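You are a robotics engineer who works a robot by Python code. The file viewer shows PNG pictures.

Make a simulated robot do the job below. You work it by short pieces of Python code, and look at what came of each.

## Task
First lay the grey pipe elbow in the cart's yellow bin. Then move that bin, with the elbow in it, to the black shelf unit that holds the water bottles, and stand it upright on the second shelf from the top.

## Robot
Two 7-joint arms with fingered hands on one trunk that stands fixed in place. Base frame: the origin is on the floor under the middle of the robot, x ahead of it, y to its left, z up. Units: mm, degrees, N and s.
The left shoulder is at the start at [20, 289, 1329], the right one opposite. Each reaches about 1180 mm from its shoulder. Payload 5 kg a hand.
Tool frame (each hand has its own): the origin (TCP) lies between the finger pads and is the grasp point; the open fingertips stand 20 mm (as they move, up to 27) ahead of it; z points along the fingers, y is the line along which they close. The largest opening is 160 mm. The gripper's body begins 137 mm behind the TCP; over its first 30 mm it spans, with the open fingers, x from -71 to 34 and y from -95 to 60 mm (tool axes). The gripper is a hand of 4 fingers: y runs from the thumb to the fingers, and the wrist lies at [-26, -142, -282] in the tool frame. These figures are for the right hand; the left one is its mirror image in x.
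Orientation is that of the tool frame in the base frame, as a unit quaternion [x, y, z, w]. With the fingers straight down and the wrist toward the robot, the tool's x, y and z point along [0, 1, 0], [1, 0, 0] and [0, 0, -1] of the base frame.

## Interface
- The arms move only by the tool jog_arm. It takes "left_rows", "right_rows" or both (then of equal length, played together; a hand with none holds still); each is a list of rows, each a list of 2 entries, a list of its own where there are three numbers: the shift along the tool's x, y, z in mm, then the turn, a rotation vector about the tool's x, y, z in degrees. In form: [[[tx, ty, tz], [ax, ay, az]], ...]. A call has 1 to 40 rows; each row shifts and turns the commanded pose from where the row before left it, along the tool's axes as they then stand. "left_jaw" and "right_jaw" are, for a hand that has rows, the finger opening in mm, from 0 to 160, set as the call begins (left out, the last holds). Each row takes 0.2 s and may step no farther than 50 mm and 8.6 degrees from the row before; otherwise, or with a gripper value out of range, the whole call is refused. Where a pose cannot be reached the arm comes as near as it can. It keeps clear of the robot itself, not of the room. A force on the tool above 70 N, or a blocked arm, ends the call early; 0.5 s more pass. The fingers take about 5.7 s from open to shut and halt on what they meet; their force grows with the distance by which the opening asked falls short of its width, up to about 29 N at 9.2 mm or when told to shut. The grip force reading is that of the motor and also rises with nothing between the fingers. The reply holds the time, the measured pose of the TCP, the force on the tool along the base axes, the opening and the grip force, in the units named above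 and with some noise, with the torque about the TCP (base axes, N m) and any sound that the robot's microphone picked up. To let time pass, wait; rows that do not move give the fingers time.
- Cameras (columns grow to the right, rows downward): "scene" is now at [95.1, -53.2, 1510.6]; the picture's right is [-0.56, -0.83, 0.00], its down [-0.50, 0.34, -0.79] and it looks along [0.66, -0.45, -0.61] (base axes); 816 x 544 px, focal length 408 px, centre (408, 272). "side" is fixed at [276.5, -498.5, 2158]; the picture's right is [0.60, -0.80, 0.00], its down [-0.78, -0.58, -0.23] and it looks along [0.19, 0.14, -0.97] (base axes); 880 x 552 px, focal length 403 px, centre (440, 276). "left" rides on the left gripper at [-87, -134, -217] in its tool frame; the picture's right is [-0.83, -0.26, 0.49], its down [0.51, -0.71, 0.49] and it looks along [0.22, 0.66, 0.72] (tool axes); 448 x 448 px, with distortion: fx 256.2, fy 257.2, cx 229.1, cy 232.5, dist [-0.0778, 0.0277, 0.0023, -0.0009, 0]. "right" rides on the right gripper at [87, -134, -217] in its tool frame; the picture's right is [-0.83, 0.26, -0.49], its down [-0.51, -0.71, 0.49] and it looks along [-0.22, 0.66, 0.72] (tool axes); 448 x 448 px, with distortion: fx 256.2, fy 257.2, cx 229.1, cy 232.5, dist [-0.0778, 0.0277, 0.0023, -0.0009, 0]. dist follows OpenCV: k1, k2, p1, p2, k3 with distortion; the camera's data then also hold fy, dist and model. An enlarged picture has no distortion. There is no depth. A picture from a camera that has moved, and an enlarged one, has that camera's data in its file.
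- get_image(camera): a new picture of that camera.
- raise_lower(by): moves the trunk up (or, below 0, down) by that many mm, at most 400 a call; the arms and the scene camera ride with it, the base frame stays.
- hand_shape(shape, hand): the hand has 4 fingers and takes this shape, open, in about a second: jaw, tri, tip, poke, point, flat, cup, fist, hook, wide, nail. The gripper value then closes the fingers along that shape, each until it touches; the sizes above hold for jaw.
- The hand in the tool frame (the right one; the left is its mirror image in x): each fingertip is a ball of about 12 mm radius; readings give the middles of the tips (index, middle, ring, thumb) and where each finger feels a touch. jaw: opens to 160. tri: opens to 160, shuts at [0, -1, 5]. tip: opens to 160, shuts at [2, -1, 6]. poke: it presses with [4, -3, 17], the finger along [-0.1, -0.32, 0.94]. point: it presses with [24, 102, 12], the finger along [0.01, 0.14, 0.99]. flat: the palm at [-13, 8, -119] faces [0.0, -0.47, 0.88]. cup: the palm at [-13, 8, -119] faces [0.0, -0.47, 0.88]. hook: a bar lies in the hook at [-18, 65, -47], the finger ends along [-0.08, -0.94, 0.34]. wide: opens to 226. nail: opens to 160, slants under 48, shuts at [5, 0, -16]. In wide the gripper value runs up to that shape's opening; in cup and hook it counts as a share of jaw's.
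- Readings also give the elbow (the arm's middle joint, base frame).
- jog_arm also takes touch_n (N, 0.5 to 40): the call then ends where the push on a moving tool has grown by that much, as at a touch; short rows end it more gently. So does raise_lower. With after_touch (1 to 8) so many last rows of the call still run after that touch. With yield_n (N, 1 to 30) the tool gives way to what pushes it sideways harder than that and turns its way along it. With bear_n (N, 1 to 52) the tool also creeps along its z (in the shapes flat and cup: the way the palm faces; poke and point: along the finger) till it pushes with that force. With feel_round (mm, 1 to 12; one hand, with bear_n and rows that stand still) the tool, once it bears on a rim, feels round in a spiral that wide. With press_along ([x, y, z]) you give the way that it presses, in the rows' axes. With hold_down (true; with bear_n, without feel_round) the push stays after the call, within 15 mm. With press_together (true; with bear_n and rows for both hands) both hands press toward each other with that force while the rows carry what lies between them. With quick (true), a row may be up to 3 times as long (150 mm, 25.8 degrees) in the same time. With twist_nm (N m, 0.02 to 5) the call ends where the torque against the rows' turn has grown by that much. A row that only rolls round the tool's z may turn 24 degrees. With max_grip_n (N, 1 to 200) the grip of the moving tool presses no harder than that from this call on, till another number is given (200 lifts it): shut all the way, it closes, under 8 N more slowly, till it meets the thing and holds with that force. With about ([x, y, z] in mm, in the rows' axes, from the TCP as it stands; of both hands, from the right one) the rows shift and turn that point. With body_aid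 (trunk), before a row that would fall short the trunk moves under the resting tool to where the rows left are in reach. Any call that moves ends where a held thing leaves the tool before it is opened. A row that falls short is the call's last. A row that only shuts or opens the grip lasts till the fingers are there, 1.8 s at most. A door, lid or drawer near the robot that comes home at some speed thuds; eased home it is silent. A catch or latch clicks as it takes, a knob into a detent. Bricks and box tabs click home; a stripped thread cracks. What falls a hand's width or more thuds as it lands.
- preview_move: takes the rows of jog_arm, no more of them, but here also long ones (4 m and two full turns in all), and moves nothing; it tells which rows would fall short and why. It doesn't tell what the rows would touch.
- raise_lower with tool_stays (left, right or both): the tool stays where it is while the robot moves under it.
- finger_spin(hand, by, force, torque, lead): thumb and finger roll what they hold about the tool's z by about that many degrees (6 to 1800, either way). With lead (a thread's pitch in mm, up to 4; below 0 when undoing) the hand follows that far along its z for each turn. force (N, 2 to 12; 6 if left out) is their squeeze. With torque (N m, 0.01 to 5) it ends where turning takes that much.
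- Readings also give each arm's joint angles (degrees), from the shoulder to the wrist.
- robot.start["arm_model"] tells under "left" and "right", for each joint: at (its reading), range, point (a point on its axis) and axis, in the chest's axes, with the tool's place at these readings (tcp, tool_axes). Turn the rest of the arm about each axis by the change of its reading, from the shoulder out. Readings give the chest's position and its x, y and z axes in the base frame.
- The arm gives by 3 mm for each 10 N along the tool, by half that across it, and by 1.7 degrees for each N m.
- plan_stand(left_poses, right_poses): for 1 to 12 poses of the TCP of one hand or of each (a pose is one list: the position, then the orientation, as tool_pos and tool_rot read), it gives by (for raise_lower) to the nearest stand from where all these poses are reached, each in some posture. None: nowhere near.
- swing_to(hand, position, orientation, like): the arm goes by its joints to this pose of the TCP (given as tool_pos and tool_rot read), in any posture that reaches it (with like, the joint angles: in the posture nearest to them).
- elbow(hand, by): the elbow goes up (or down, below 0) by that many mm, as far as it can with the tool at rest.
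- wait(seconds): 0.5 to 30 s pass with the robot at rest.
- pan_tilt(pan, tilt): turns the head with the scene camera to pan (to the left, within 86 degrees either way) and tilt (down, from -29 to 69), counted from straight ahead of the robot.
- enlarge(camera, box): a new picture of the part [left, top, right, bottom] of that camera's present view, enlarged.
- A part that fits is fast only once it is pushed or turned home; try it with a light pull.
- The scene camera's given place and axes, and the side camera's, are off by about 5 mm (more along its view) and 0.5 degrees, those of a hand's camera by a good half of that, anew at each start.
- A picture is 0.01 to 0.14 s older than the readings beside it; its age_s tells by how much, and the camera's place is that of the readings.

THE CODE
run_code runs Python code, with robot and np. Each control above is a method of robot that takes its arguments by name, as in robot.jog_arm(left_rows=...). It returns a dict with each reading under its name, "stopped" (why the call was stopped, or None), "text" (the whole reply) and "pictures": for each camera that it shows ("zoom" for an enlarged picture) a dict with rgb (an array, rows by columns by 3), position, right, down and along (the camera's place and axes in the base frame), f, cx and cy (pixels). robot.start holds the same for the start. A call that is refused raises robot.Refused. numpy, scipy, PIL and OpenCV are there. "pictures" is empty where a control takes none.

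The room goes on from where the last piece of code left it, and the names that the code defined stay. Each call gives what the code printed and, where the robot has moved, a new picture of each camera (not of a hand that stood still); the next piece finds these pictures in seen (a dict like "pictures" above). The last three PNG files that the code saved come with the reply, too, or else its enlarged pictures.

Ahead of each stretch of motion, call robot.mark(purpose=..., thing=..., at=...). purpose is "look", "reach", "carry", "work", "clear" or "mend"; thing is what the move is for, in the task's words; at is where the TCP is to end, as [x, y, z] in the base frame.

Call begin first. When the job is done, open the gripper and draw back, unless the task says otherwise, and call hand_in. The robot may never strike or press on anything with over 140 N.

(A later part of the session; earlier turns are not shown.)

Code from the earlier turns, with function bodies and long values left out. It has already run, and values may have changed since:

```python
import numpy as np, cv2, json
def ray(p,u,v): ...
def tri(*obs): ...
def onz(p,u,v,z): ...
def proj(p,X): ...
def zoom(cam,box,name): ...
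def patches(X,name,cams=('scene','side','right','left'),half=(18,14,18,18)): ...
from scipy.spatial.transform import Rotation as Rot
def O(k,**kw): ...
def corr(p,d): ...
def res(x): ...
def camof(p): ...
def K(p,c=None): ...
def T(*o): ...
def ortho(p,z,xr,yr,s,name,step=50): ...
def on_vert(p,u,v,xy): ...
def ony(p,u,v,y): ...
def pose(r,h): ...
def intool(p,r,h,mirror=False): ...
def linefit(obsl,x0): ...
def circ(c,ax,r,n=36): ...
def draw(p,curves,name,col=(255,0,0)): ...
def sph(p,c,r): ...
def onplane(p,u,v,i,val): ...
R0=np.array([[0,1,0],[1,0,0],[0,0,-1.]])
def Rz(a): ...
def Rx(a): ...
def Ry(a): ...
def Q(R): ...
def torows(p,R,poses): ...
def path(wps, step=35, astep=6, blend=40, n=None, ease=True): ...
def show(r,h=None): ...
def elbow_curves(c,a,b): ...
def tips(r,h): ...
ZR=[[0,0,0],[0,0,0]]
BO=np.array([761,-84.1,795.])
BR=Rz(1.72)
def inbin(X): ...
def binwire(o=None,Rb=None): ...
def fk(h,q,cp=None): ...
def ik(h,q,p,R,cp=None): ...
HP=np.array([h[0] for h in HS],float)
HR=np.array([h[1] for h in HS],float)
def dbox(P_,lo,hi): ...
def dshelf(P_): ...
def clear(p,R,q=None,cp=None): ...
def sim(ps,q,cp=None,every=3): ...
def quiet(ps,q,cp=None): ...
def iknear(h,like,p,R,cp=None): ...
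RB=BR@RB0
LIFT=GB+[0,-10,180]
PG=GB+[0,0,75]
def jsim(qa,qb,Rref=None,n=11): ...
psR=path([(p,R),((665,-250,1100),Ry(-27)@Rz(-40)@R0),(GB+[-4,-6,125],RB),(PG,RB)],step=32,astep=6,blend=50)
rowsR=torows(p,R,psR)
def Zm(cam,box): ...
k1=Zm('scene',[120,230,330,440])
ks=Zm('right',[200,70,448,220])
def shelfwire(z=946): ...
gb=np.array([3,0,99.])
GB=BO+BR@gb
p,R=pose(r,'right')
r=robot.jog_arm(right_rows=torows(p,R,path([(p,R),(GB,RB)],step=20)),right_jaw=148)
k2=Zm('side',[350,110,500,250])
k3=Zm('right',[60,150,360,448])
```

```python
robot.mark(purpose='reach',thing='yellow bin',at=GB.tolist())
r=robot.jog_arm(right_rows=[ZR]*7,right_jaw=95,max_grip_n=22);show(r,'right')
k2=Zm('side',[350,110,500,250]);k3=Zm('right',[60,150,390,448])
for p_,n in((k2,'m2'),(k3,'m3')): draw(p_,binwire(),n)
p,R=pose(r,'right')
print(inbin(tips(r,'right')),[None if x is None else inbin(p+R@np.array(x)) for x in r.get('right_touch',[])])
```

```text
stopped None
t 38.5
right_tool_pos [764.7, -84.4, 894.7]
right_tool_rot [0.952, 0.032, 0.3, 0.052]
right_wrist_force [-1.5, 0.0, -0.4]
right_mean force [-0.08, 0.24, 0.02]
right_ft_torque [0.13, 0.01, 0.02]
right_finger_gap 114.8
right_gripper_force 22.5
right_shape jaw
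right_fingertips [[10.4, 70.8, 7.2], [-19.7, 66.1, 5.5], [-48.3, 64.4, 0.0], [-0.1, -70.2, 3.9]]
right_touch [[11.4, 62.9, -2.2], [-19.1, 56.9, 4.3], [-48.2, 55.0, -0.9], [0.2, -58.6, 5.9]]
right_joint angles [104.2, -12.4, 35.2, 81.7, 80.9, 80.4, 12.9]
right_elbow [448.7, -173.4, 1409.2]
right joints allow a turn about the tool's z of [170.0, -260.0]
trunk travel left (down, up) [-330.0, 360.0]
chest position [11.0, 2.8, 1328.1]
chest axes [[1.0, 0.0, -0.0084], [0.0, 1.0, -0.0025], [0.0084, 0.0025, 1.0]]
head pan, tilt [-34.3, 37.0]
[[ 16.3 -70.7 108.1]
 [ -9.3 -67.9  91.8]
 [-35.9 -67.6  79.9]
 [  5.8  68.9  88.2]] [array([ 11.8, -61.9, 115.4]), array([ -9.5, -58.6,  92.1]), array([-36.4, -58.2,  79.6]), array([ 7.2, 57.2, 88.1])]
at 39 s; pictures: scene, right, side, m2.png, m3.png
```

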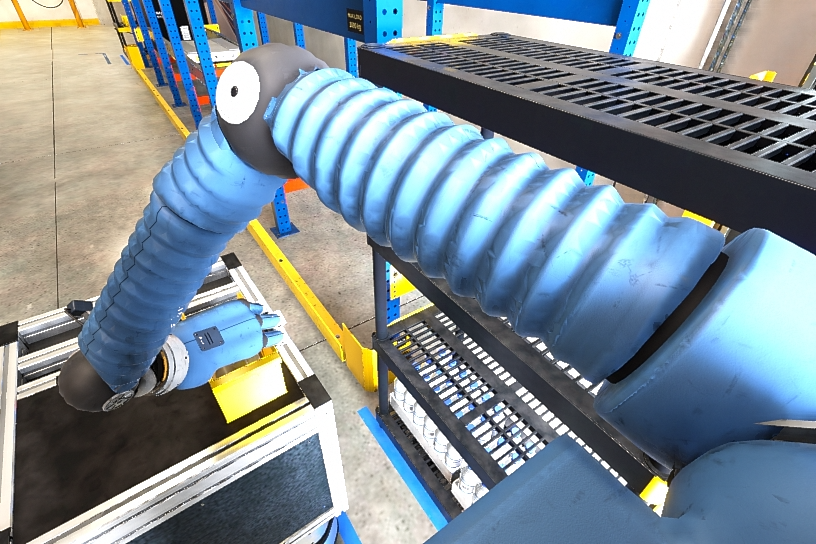

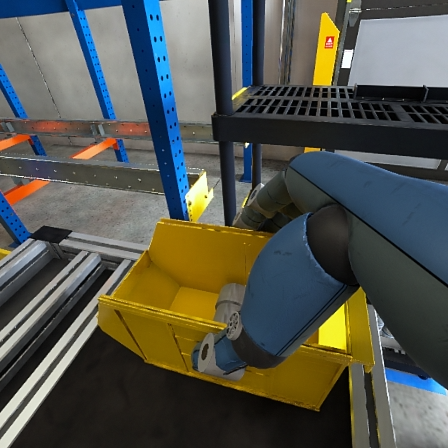

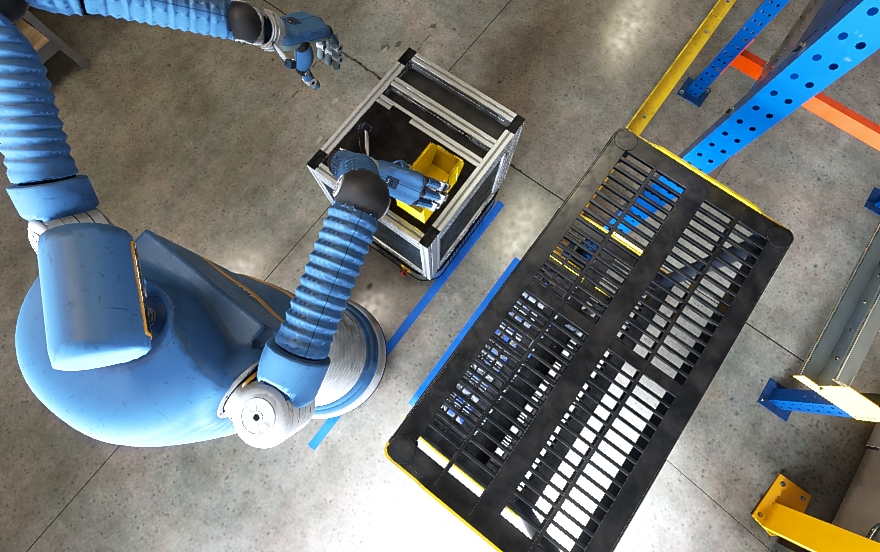

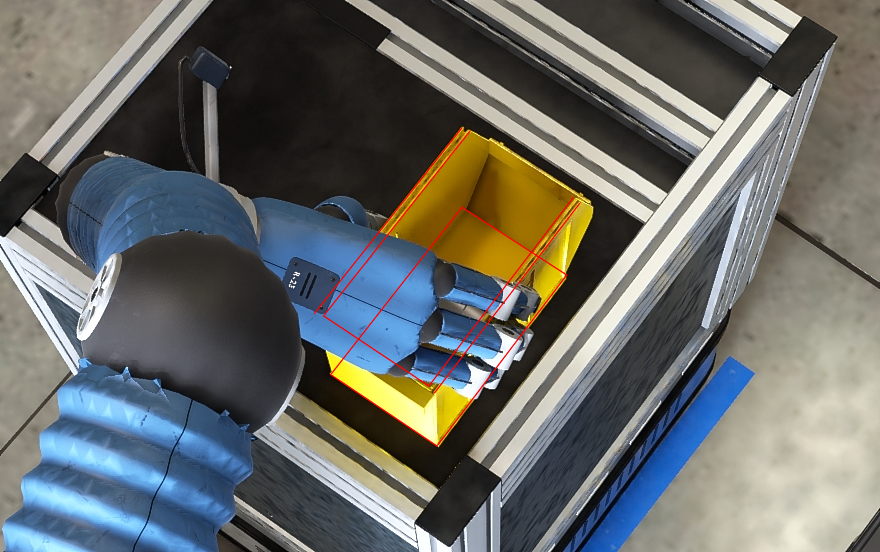

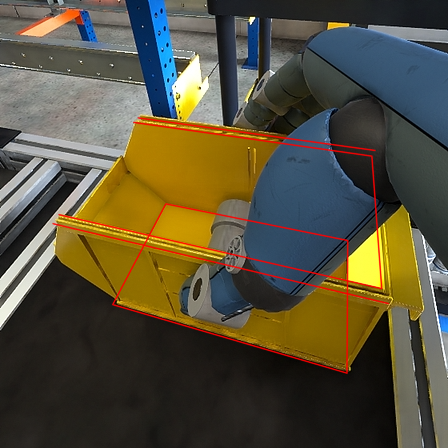

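```python
p,R=pose(r,'right')
binT=(R.T@(BO+[0,-0.6,0]-p),R.T@Rz(1.3))
def heldwire(r):
    p,R=pose(r,'right');return binwire(p+R@binT[0],R@binT[1])
FIN=np.array([705,-598,946+99.7])
robot.mark(purpose='carry',thing='yellow bin with the elbow',at=FIN.tolist())
LIFT=p+[-3,-15,120]
r=robot.jog_arm(right_rows=torows(p,R,path([(p,R),(p+[0,0,50],R),(LIFT,R)],step=20,blend=25))+[ZR]*2);show(r,'right')
k2=Zm('side',[350,100,510,250]);k3=Zm('right',[60,150,390,448])
for p_,n in((k2,'m2'),(k3,'m3')): draw(p_,heldwire(r),n)
```

```text
stopped None
t 40.8
right_tool_pos [761.4, -99.0, 1013.0]
right_tool_rot [0.952, 0.031, 0.3, 0.053]
right_wrist_force [-1.0, -0.7, -1.7]
right_mean force [-0.13, 0.29, -2.12]
right_ft_torque [-0.01, 0.01, 0.04]
right_finger_gap 114.8
right_gripper_force 22.1
right_shape jaw
right_fingertips [[10.4, 70.8, 7.2], [-19.7, 66.1, 5.5], [-48.3, 64.4, 0.0], [-0.1, -70.2, 3.9]]
right_touch [[12.4, 63.8, -2.1], [-18.9, 56.7, 4.8], [-47.9, 55.1, -0.7], [-0.4, -58.8, 6.2]]
right_joint angles [116.4, -7.5, 40.1, 90.4, 84.9, 83.0, 8.6]
right_elbow [427.2, -207.2, 1502.5]
right joints allow a turn about the tool's z of [180.0, -260.0]
trunk travel left (down, up) [-330.0, 360.0]
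chest position [11.2, 2.5, 1328.1]
chest axes [[1.0, 0.0, -0.0086], [0.0, 1.0, -0.0023], [0.0086, 0.0023, 1.0]]
head pan, tilt [-34.3, 37.0]
at 41 s; pictures: scene, right, side, m2.png, m3.png
```

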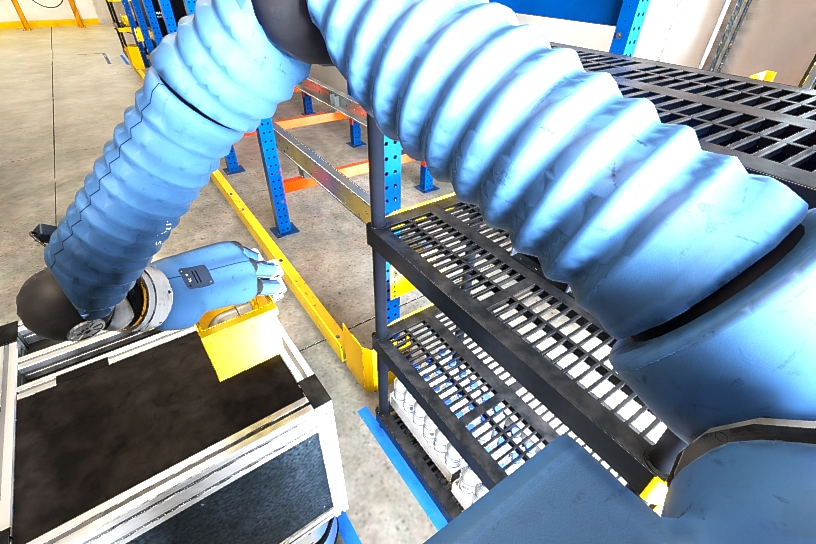

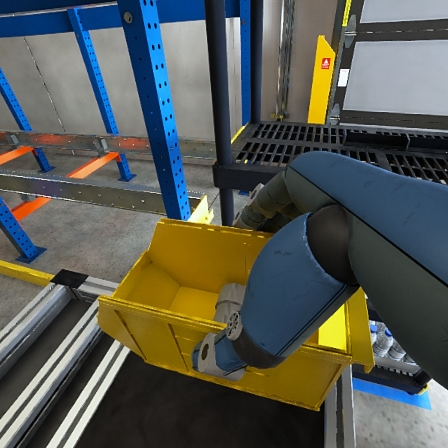

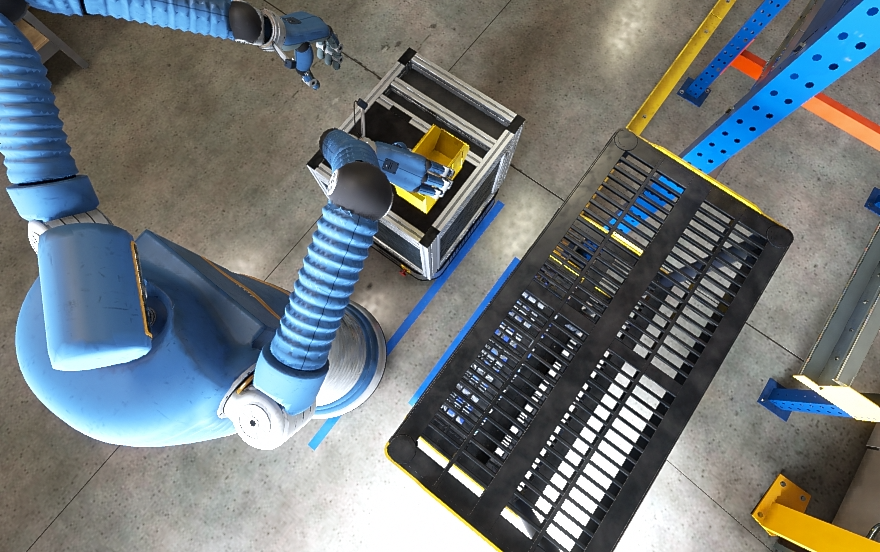

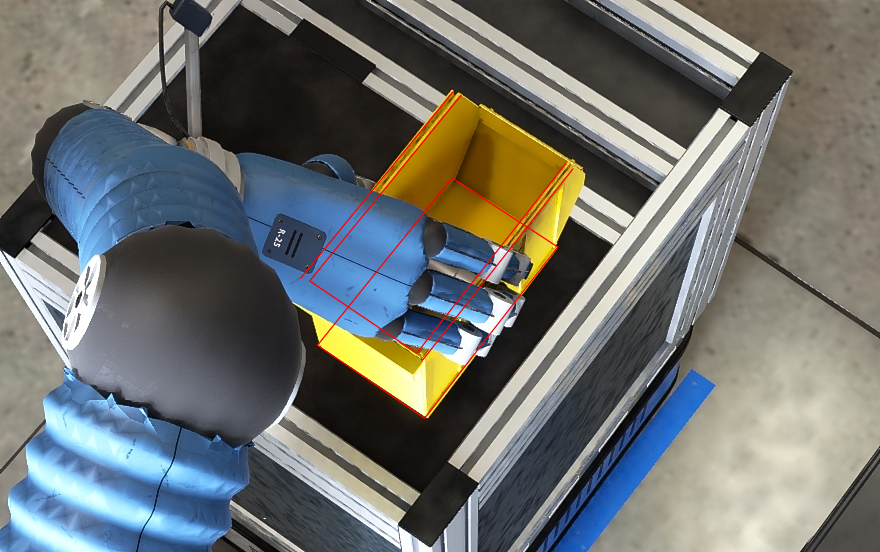

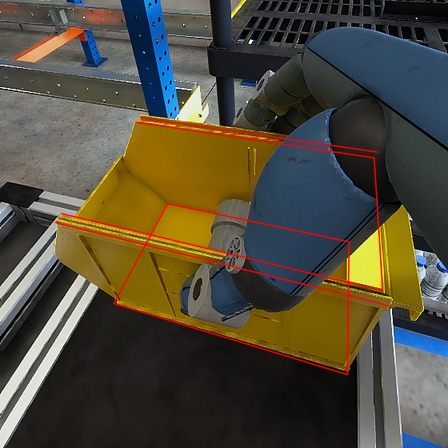

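```python
RS=binT[1].T   # tool orientation with the bin level and along x
PI=np.array([708,-410,1078.])
q1=np.array(r['right_joint angles'])
q2=np.array([139,-10,-2,117,80,39,20.])
for i in range(30):
    q2[1]=-11;q2=ik('right',q2,PI,RS)
print(q2.round(1));jsim(q1,q2,RS,7)
robot.mark(purpose='carry',thing='yellow bin with the elbow',at=FIN.tolist())
try:
    r=robot.swing_to(hand='right',position=PI.tolist(),orientation=Q(RS),like=q2.tolist());show(r,'right')
except robot.Refused as e: print('refused',e)
k1=Zm('scene',[250,110,520,340]);k3=Zm('right',[60,150,390,448])
for p_,n in((k1,'m1'),(k3,'m3')): draw(p_,heldwire(r)+shelfwire(),n)
```

```text
[139.6 -11.   -1.5 117.1  80.7  38.4  19.4]
[ 753. -102. 1019.] low tip 987 (377, 254, 153) 0.4
[ 762. -139. 1019.] low tip 987 (343, 265, 153) 1.8
[ 765. -185. 1022.] low tip 992 (303, 278, 153) 2.5
[ 762. -237. 1030.] low tip 1000 (256, 283, 154) 2.7
[ 752. -293. 1042.] low tip 1012 (205, 274, 154) 2.4
[ 735. -352. 1058.] low tip 1028 (153, 251, 154) 1.5
[ 708. -410. 1078.] low tip 1046 (107, 211, 155) 0.0
stopped None
t 43.2
right_tool_pos [709.4, -409.8, 1077.5]
right_tool_rot [0.952, 0.021, 0.301, 0.054]
right_wrist_force [1.0, 0.2, -2.2]
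right_ft_torque [-0.03, 0.05, -0.06]
right_finger_gap 114.8
right_gripper_force 22.0
right_shape jaw
right_fingertips [[10.4, 70.8, 7.2], [-19.7, 66.1, 5.5], [-48.3, 64.4, 0.0], [-0.1, -70.2, 3.9]]
right_touch [[11.3, 63.7, -1.9], [-19.2, 56.5, 5.3], [-48.3, 55.3, -1.1], [-0.7, -58.9, 6.8]]
right_joint angles [140.9, -10.2, -0.9, 118.9, 79.0, 39.2, 21.1]
right_elbow [325.4, -208.4, 1647.2]
trunk travel left (down, up) [-330.0, 360.0]
chest position [11.1, 1.4, 1327.2]
chest axes [[1.0, -0.0001, -0.0081], [0.0001, 1.0, -0.001], [0.0081, 0.001, 1.0]]
head pan, tilt [-34.3, 37.0]
at 43 s; pictures: scene, right, side, m1.png, m3.png
```

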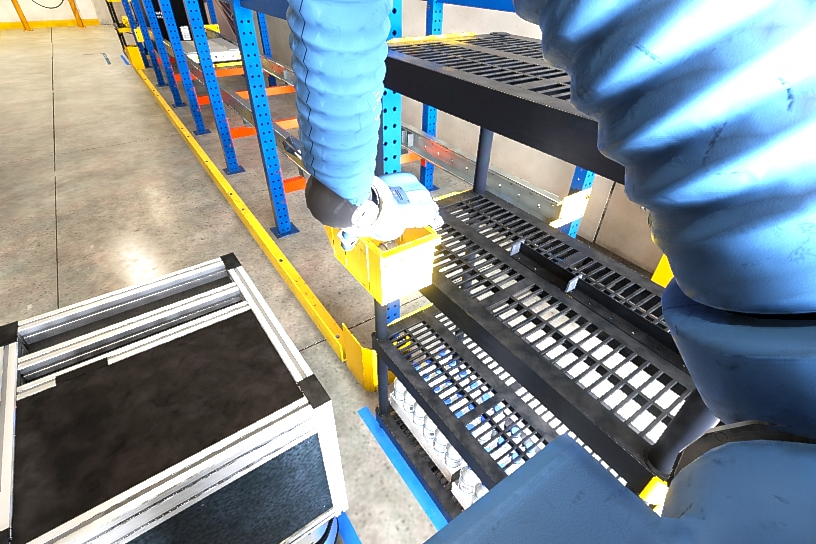

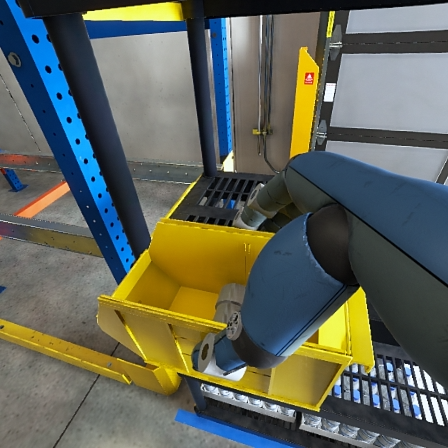

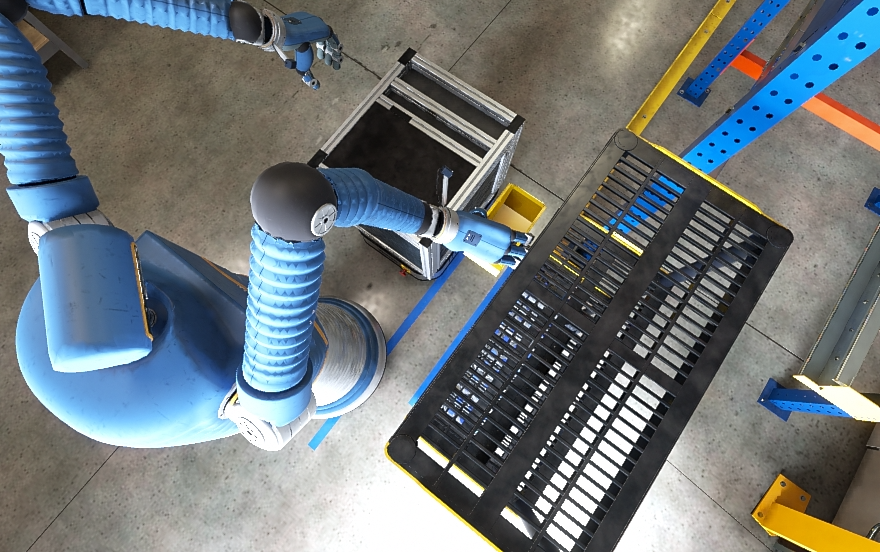

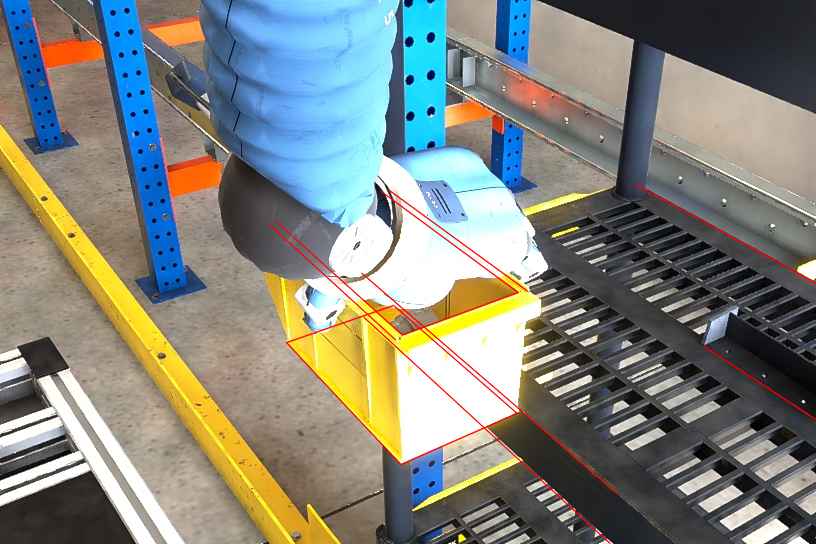

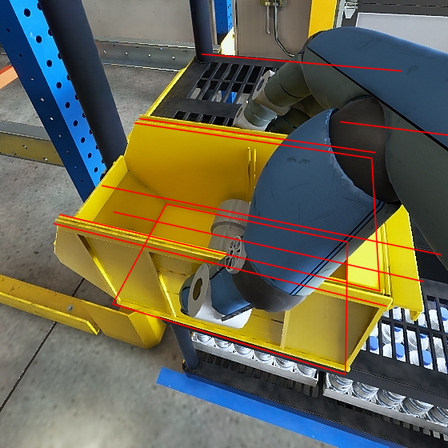

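```python
p,R=pose(r,'right')
ps=path([(p,R),(FIN+[0,0,20],RS),(FIN+[0,0,11],RS)],step=22,blend=12)
sim(ps,r['right_joint angles'],every=3)
rows=torows(p,R,ps)
pv=robot.preview_move(right_rows=rows);print(pv['text'])
if 'every row is in reach' in pv['text']:
    robot.mark(purpose='carry',thing='yellow bin with the elbow',at=FIN.tolist())
    r=robot.jog_arm(right_rows=rows);show(r,'right')
    p,R=pose(r,'right');cl=clear(p,R,r['right_joint angles']);print(cl)
    if r['stopped'] is None and min(cl)>10 and np.linalg.norm(r['right_wrist_force'])<5:
        r=robot.jog_arm(right_rows=torows(p,R,path([(p,R),((p[0],p[1],FIN[2]-9),RS)],step=3,astep=1,ease=False)),touch_n=3.5);show(r,'right')
k1=Zm('scene',[300,110,570,340]);k3=Zm('right',[60,150,390,448])
for p_,n in((k1,'m1'),(k3,'m3')): draw(p_,heldwire(r),n)
p,R=pose(r,'right');print(p+R@binT[0],Rot.from_matrix(R@binT[1]).as_rotvec(degrees=True))
```

```text
[ 709. -417. 1077.] [139. -10.  -2. 117.  79.  39.  20.] [ 333. -215. 1640.] (106, 203, 154)
[ 708. -476. 1073.] [138.  -5.  -7. 117.  70.  37.  23.] [ 341. -253. 1639.] (82, 147, 149)
[ 706. -541. 1069.] [138.   1. -11. 116.  61.  36.  25.] [ 347. -302. 1635.] (60, 83, 139)
[ 705. -596. 1062.] [137.   6. -15. 114.  54.  35.  26.] [ 349. -347. 1627.] (37, 31, 129)
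[ 705. -598. 1057.] [136.   7. -15. 114.  54.  36.  27.] [ 352. -350. 1624.] (38, 30, 127)
min [ 36  30 127]
every row is in reach
right fingertips at the last pose, as now bent (base frame): [[717.0, -669.0, 1067.0], [692.0, -667.0, 1050.0], [664.0, -666.0, 1039.0], [706.0, -529.0, 1045.0]]
stopped None
t 46.3
right_tool_pos [703.8, -599.3, 1059.2]
right_tool_rot [0.953, 0.019, 0.296, 0.057]
right_wrist_force [0.1, -0.5, -2.5]
right_ft_torque [0.0, -0.05, 0.0]
right_finger_gap 109.7
right_gripper_force 21.8
right_shape jaw
right_fingertips [[9.5, 70.1, 6.1], [-19.6, 65.5, 6.2], [-48.2, 63.7, -0.2], [1.5, -70.4, 4.9]]
right_touch [[11.8, 63.7, -3.2], [-19.6, 56.6, 5.8], [-48.3, 53.6, -1.2], [-0.5, -59.7, 4.5]]
right_joint angles [137.6, 7.5, -14.5, 115.8, 53.4, 36.8, 26.6]
right_elbow [341.0, -354.4, 1631.5]
right joints allow a turn about the tool's z of [280.0, -360.0]
trunk travel left (down, up) [-330.0, 360.0]
chest position [10.4, -1.6, 1327.6]
chest axes [[1.0, 0.0, -0.008], [0.0, 1.0, 0.0004], [0.008, -0.0004, 1.0]]
head pan, tilt [-34.3, 37.0]
(36, 28, 126)
stopped stopped in row 7 (right hand): the force on the tool changed by as much as was asked; the commanded pose now lies on the row's line, as far along as the tool got
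t 48.3
right_tool_pos [703.3, -599.0, 1043.6]
right_tool_rot [0.953, 0.022, 0.299, 0.053]
right_wrist_force [-0.3, -1.8, -0.2]
right_ft_torque [0.04, 0.09, 0.02]
right_finger_gap 110.5
right_gripper_force 21.7
right_shape jaw
right_fingertips [[9.5, 70.1, 6.1], [-19.6, 65.5, 6.2], [-48.3, 64.8, 0.7], [-0.5, -69.9, 5.0]]
right_touch [[11.6, 62.8, -3.3], [-19.3, 55.6, 5.7], [-48.0, 55.0, -0.4], [-0.7, -59.0, 5.7]]
right_joint angles [136.1, 8.8, -13.7, 115.7, 51.0, 38.2, 28.6]
right_elbow [351.2, -367.3, 1625.0]
right joints allow a turn about the tool's z of [280.0, -360.0]
trunk travel left (down, up) [-330.0, 360.0]
chest position [10.3, -1.4, 1327.6]
chest axes [[1.0, 0.0, -0.0079], [0.0, 1.0, 0.0003], [0.0079, -0.0003, 1.0]]
head pan, tilt [-34.3, 37.0]
stopped in row 7 (right hand) the force on the tool changed by as much as was asked; the commanded pose now lies on the row's line, as far along as the tool got
[ 699.45936119 -598.81317126  943.90504231] [0.23775922 0.07748446 0.16559392]
at 48 s; pictures: scene, right, side, m1.png, m3.png
```

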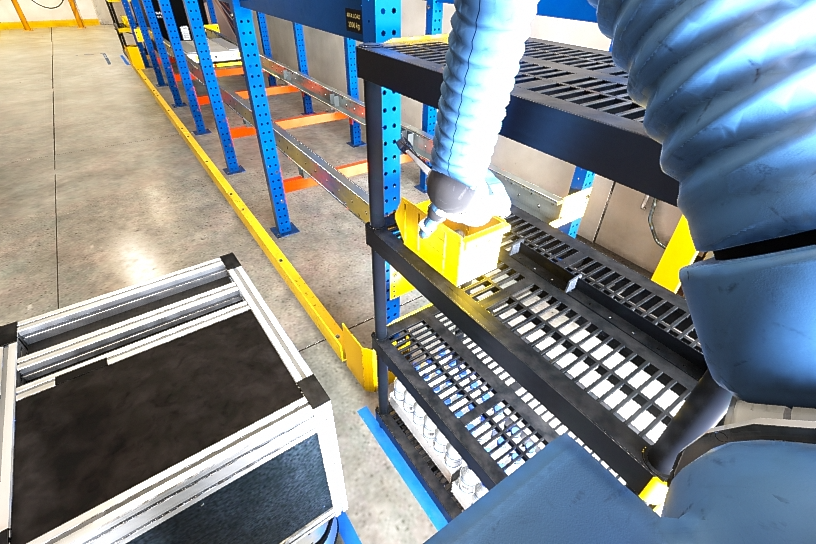

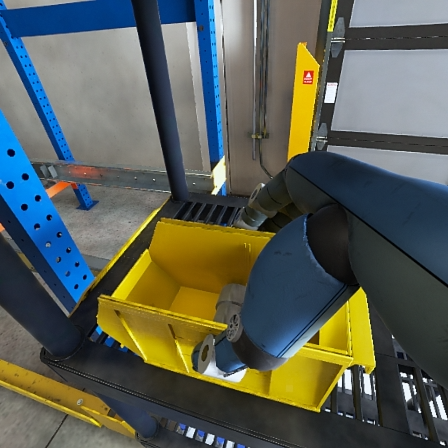

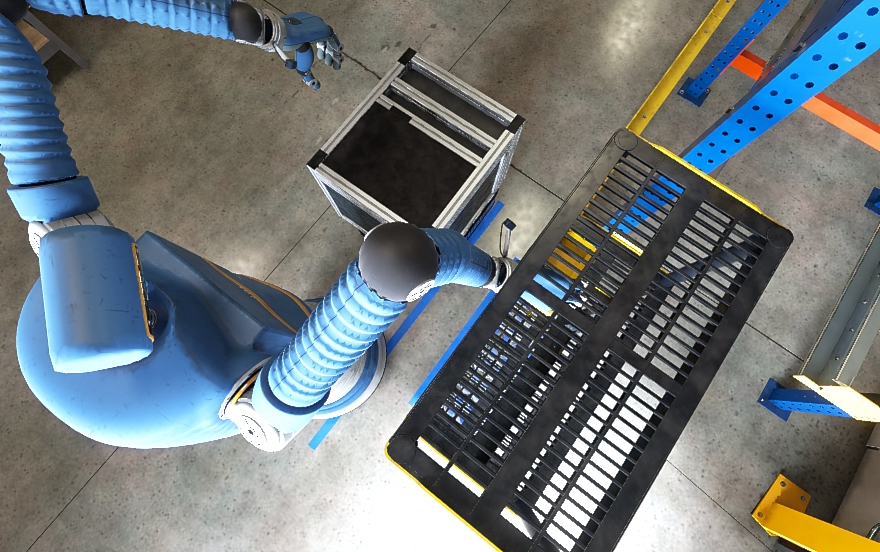

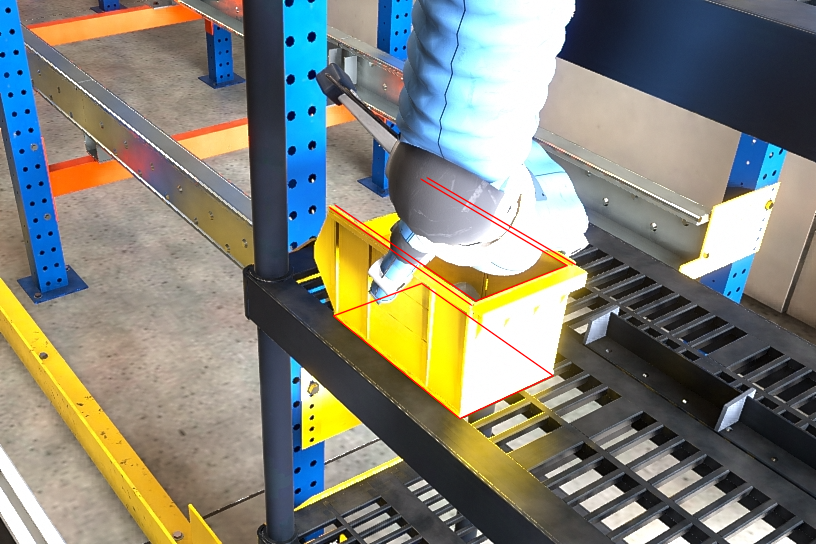

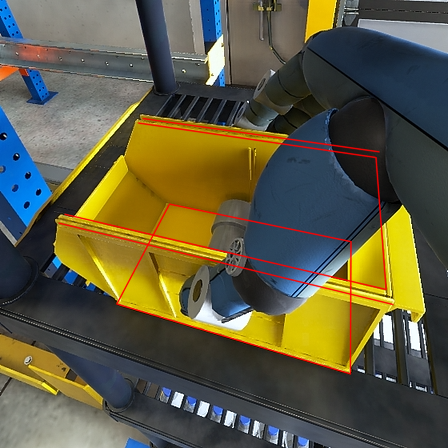

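```python
def chain(ptsr):
    out=[]
    for (a_,ra),(b_,rb) in zip(ptsr[:-1],ptsr[1:]):
        for u in np.linspace(0,1,6): out.append((*(np.array(a_)*(1-u)+np.array(b_)*u),ra*(1-u)+rb*u))
    return out
FS=np.array(chain([((11.7,91,5),13),((12,81,-20),14),((13,69,-57.5),16),((12,52,-122),18)])+chain([((-19,92,5.5),13),((-19,95,-22),15),((-19,92,-62),16),((-19,60,-122),18)])+chain([((-48,93.7,0.7),13),((-50,93,-27),15),((-52,86,-66),16),((-55,50,-125),18)])+chain([((0,-93,3),13),((1,-85.6,-31),15),((3,-69,-81),24),((8,-55,-130),30)]))
p,R=pose(r,'right');bo=p+R@binT[0]
def cbin(p_,R_):
    lo=bo+[-122,-62,0];hi=bo+[145,62,125]
    return round(min((dbox(p_+FS[:,:3]@R_.T,lo,hi)-FS[:,3]).min(),(dbox(p_+HP@R_.T,lo,hi)-HR).min()))
OUT=np.array([680,-320,1120.])
ps=path([(p,R),(p+[0,3,56],Rx(-14)@R),(p+[0,70,66],Rx(-17)@R),(OUT,Rx(-17)@R)],step=24,astep=4,blend=18)
q=r['right_joint angles'];print(cbin(p,R))
for p_,R_ in ps:
    q=ik('right',q,p_,R_);print(p_.round(),q.round(),clear(p_,R_,q),cbin(p_,R_))
rowsOut=torows(p,R,ps);print(robot.preview_move(right_rows=rowsOut)['text'])
```

```text
4
[ 703. -599. 1049.] [135.   7. -14. 114.  53.  38.  27.] (47, 33, 125) 6
[ 703. -598. 1059.] [135.   5. -14. 115.  54.  39.  27.] (50, 42, 130) 10
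[ 703. -597. 1074.] [135.   3. -14. 115.  56.  41.  26.] (48, 55, 135) 14
[ 703. -597. 1089.] [135.  -0. -15. 116.  58.  43.  25.] (49, 67, 140) 15
[ 703. -588. 1100.] [135.  -3. -14. 116.  60.  45.  24.] (52, 83, 144) 22
[ 703. -567. 1104.] [135.  -5. -13. 117.  63.  46.  23.] (52, 107, 148) 31
[ 703. -545. 1107.] [135.  -8. -11. 117.  66.  47.  22.] (51, 131, 151) 36
[ 702. -522. 1110.] [136. -10. -10. 118.  70.  48.  21.] (58, 154, 153) 40
[ 700. -500. 1111.] [136. -12.  -8. 118.  73.  49.  20.] (58, 176, 155) 41
[ 698. -477. 1112.] [137. -14.  -6. 119.  76.  49.  19.] (58, 197, 155) 42
[ 695. -455. 1113.] [138. -16.  -4. 119.  79.  50.  18.] (64, 219, 156) 43
[ 693. -432. 1114.] [139. -16.  -1. 119.  81.  52.  17.] (76, 240, 156) 45
[ 690. -410. 1116.] [139. -16.   2. 119.  83.  55.  15.] (91, 261, 156) 53
[ 688. -387. 1117.] [140. -16.   6. 118.  86.  57.  14.] (108, 279, 156) 66
[ 685. -365. 1118.] [140. -16.   9. 118.  88.  60.  13.] (126, 294, 156) 83
[ 683. -342. 1119.] [140. -16.  12. 117.  90.  62.  12.] (145, 309, 156) 102
[ 681. -327. 1120.] [140. -16.  14. 116.  91.  64.  11.] (157, 317, 156) 115
[ 680. -320. 1120.] [140. -16.  15. 116.  91.  65.  11.] (164, 321, 156) 122
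every row is in reach
right fingertips at the last pose, as now bent (base frame): [[692.0, -383.0, 1147.0], [668.0, -386.0, 1130.0], [641.0, -390.0, 1119.0], [682.0, -257.0, 1086.0]]
at 48 s; pictures: scene, side
```

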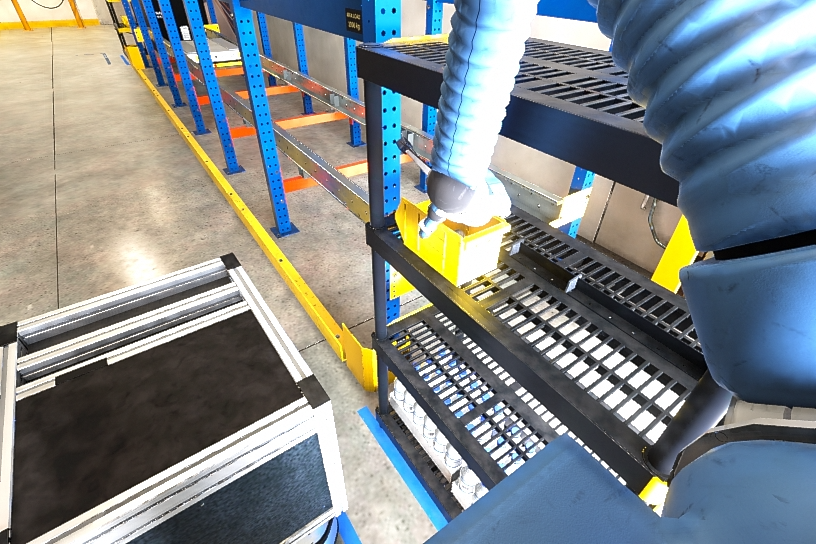

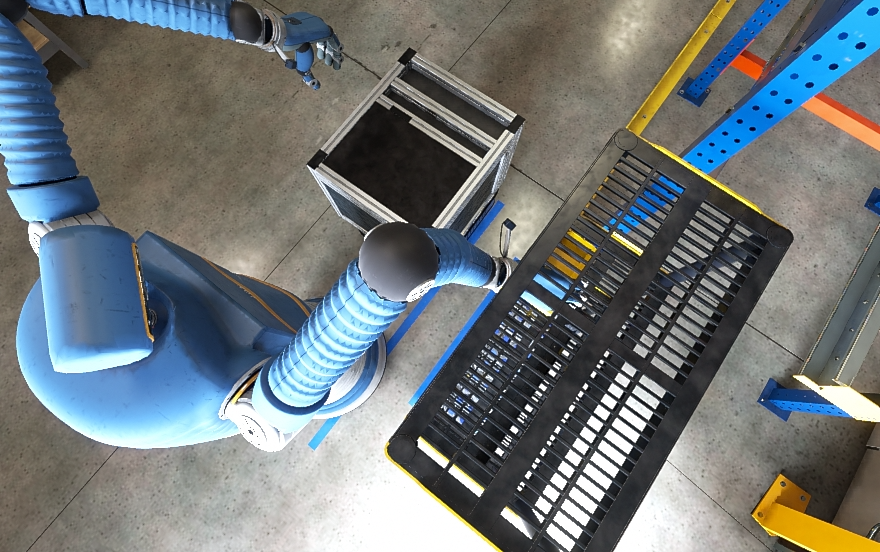

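```python
robot.mark(purpose='clear',thing='yellow bin',at=OUT.tolist())
r=robot.jog_arm(right_rows=[ZR],right_jaw=160);print(r['t'],r['right_finger_gap'],r['right_tool_pos'],r.get('right_touch'),r['stopped'])
if r['right_finger_gap']>148 and r['stopped'] is None:
    r=robot.jog_arm(right_rows=rowsOut);show(r)
k1=Zm('scene',[360,160,570,320]);k3=Zm('right',[120,80,448,330]);k2=Zm('side',[500,200,660,340])
for p_,n in((k1,'m1'),(k2,'m2'),(k3,'m3')): draw(p_,binwire(bo,np.eye(3)) if n!='m2' else [],n)
```

```text
49.8 157.6 [703.4, -598.8, 1043.9] None None
stopped None
t 54.4
left_tool_pos [770.4, 307.0, 1108.6]
left_tool_rot [0.688, 0.725, -0.001, 0.002]
left_wrist_force [-0.5, 0.5, -0.7]
left_ft_torque [0.0, 0.02, 0.03]
left_finger_gap 63.8
left_gripper_force 0.0
left_shape jaw
left_fingertips [[-11.3, 43.5, 6.0], [18.6, 42.6, 7.2], [48.5, 43.9, -0.1], [0.4, -45.1, 3.9]]
left_joint angles [137.4, 32.2, 28.4, 101.1, -92.9, -34.9, 68.4]
left_elbow [303.4, 512.4, 1591.9]
right_tool_pos [680.9, -319.5, 1118.1]
right_tool_rot [0.933, 0.068, 0.293, 0.198]
right_wrist_force [0.0, 0.7, 0.1]
right_ft_torque [-0.03, 0.01, -0.03]
right_finger_gap 157.7
right_gripper_force 0.1
right_shape jaw
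right_fingertips [[11.1, 91.9, 4.9], [-20.5, 91.6, 5.9], [-49.1, 94.0, 0.5], [-0.8, -93.9, 2.5]]
right_joint angles [138.7, -10.5, 19.0, 117.6, 87.6, 72.3, 12.4]
right_elbow [330.3, -194.7, 1636.8]
right joints allow a turn about the tool's z of [240.0, -250.0]
trunk travel left (down, up) [-330.0, 360.0]
chest position [10.9, 1.6, 1327.8]
chest axes [[1.0, 0.0, -0.0076], [0.0, 1.0, -0.0017], [0.0076, 0.0017, 1.0]]
head pan, tilt [-34.3, 37.0]
at 54 s; pictures: scene, right, side, m1.png, m2.png, m3.png
```

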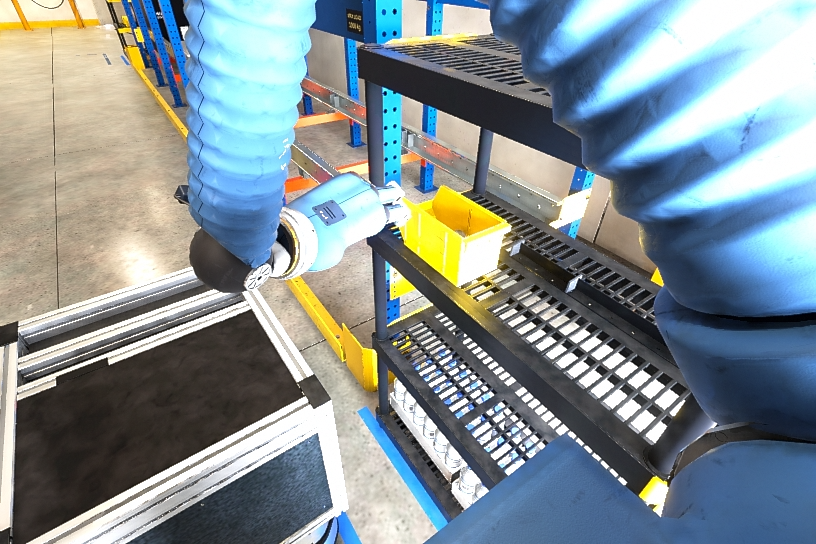

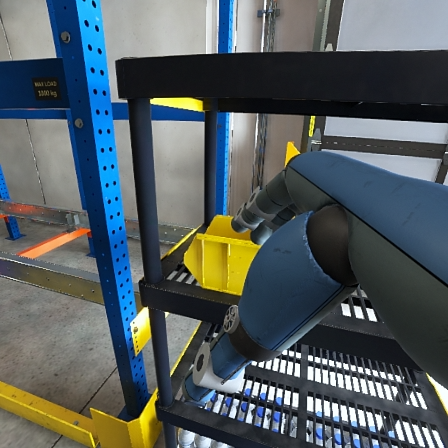

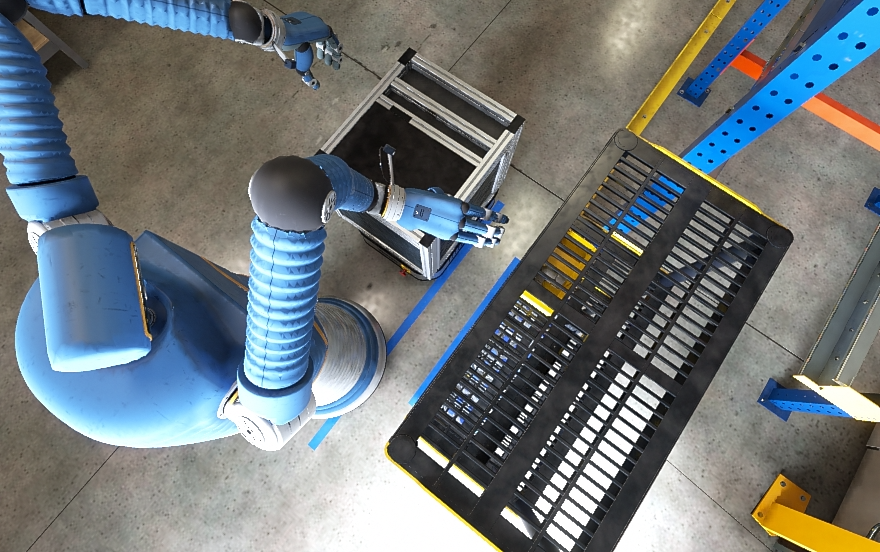

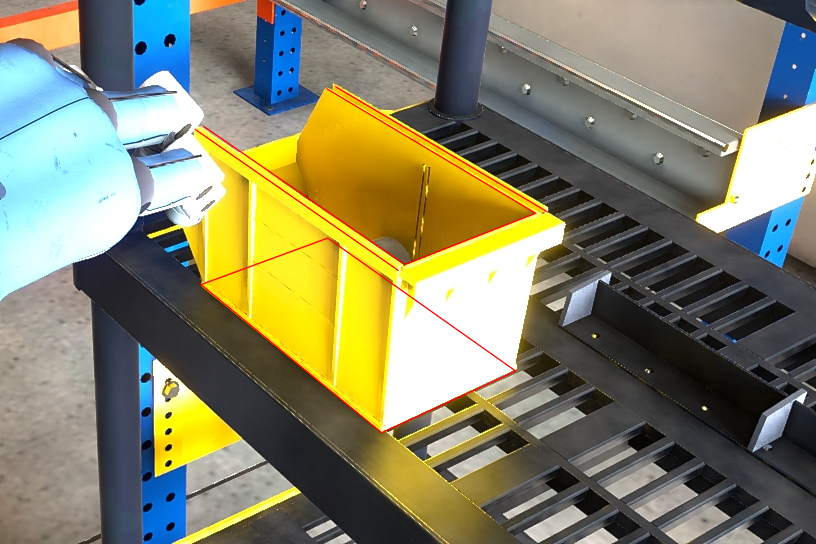

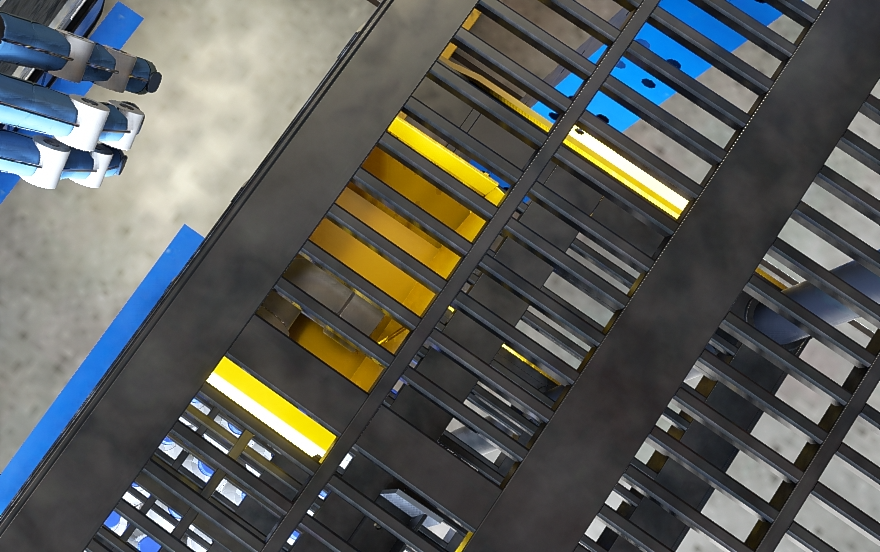

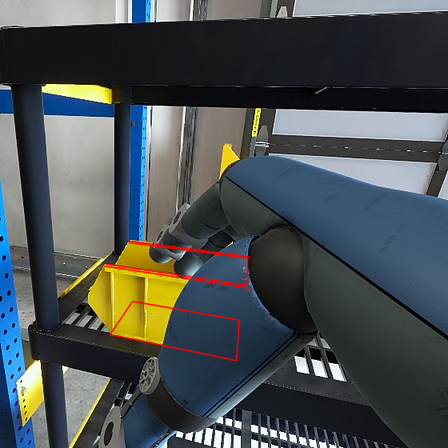

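Request:
hand_in()

```text
Handed in.
```

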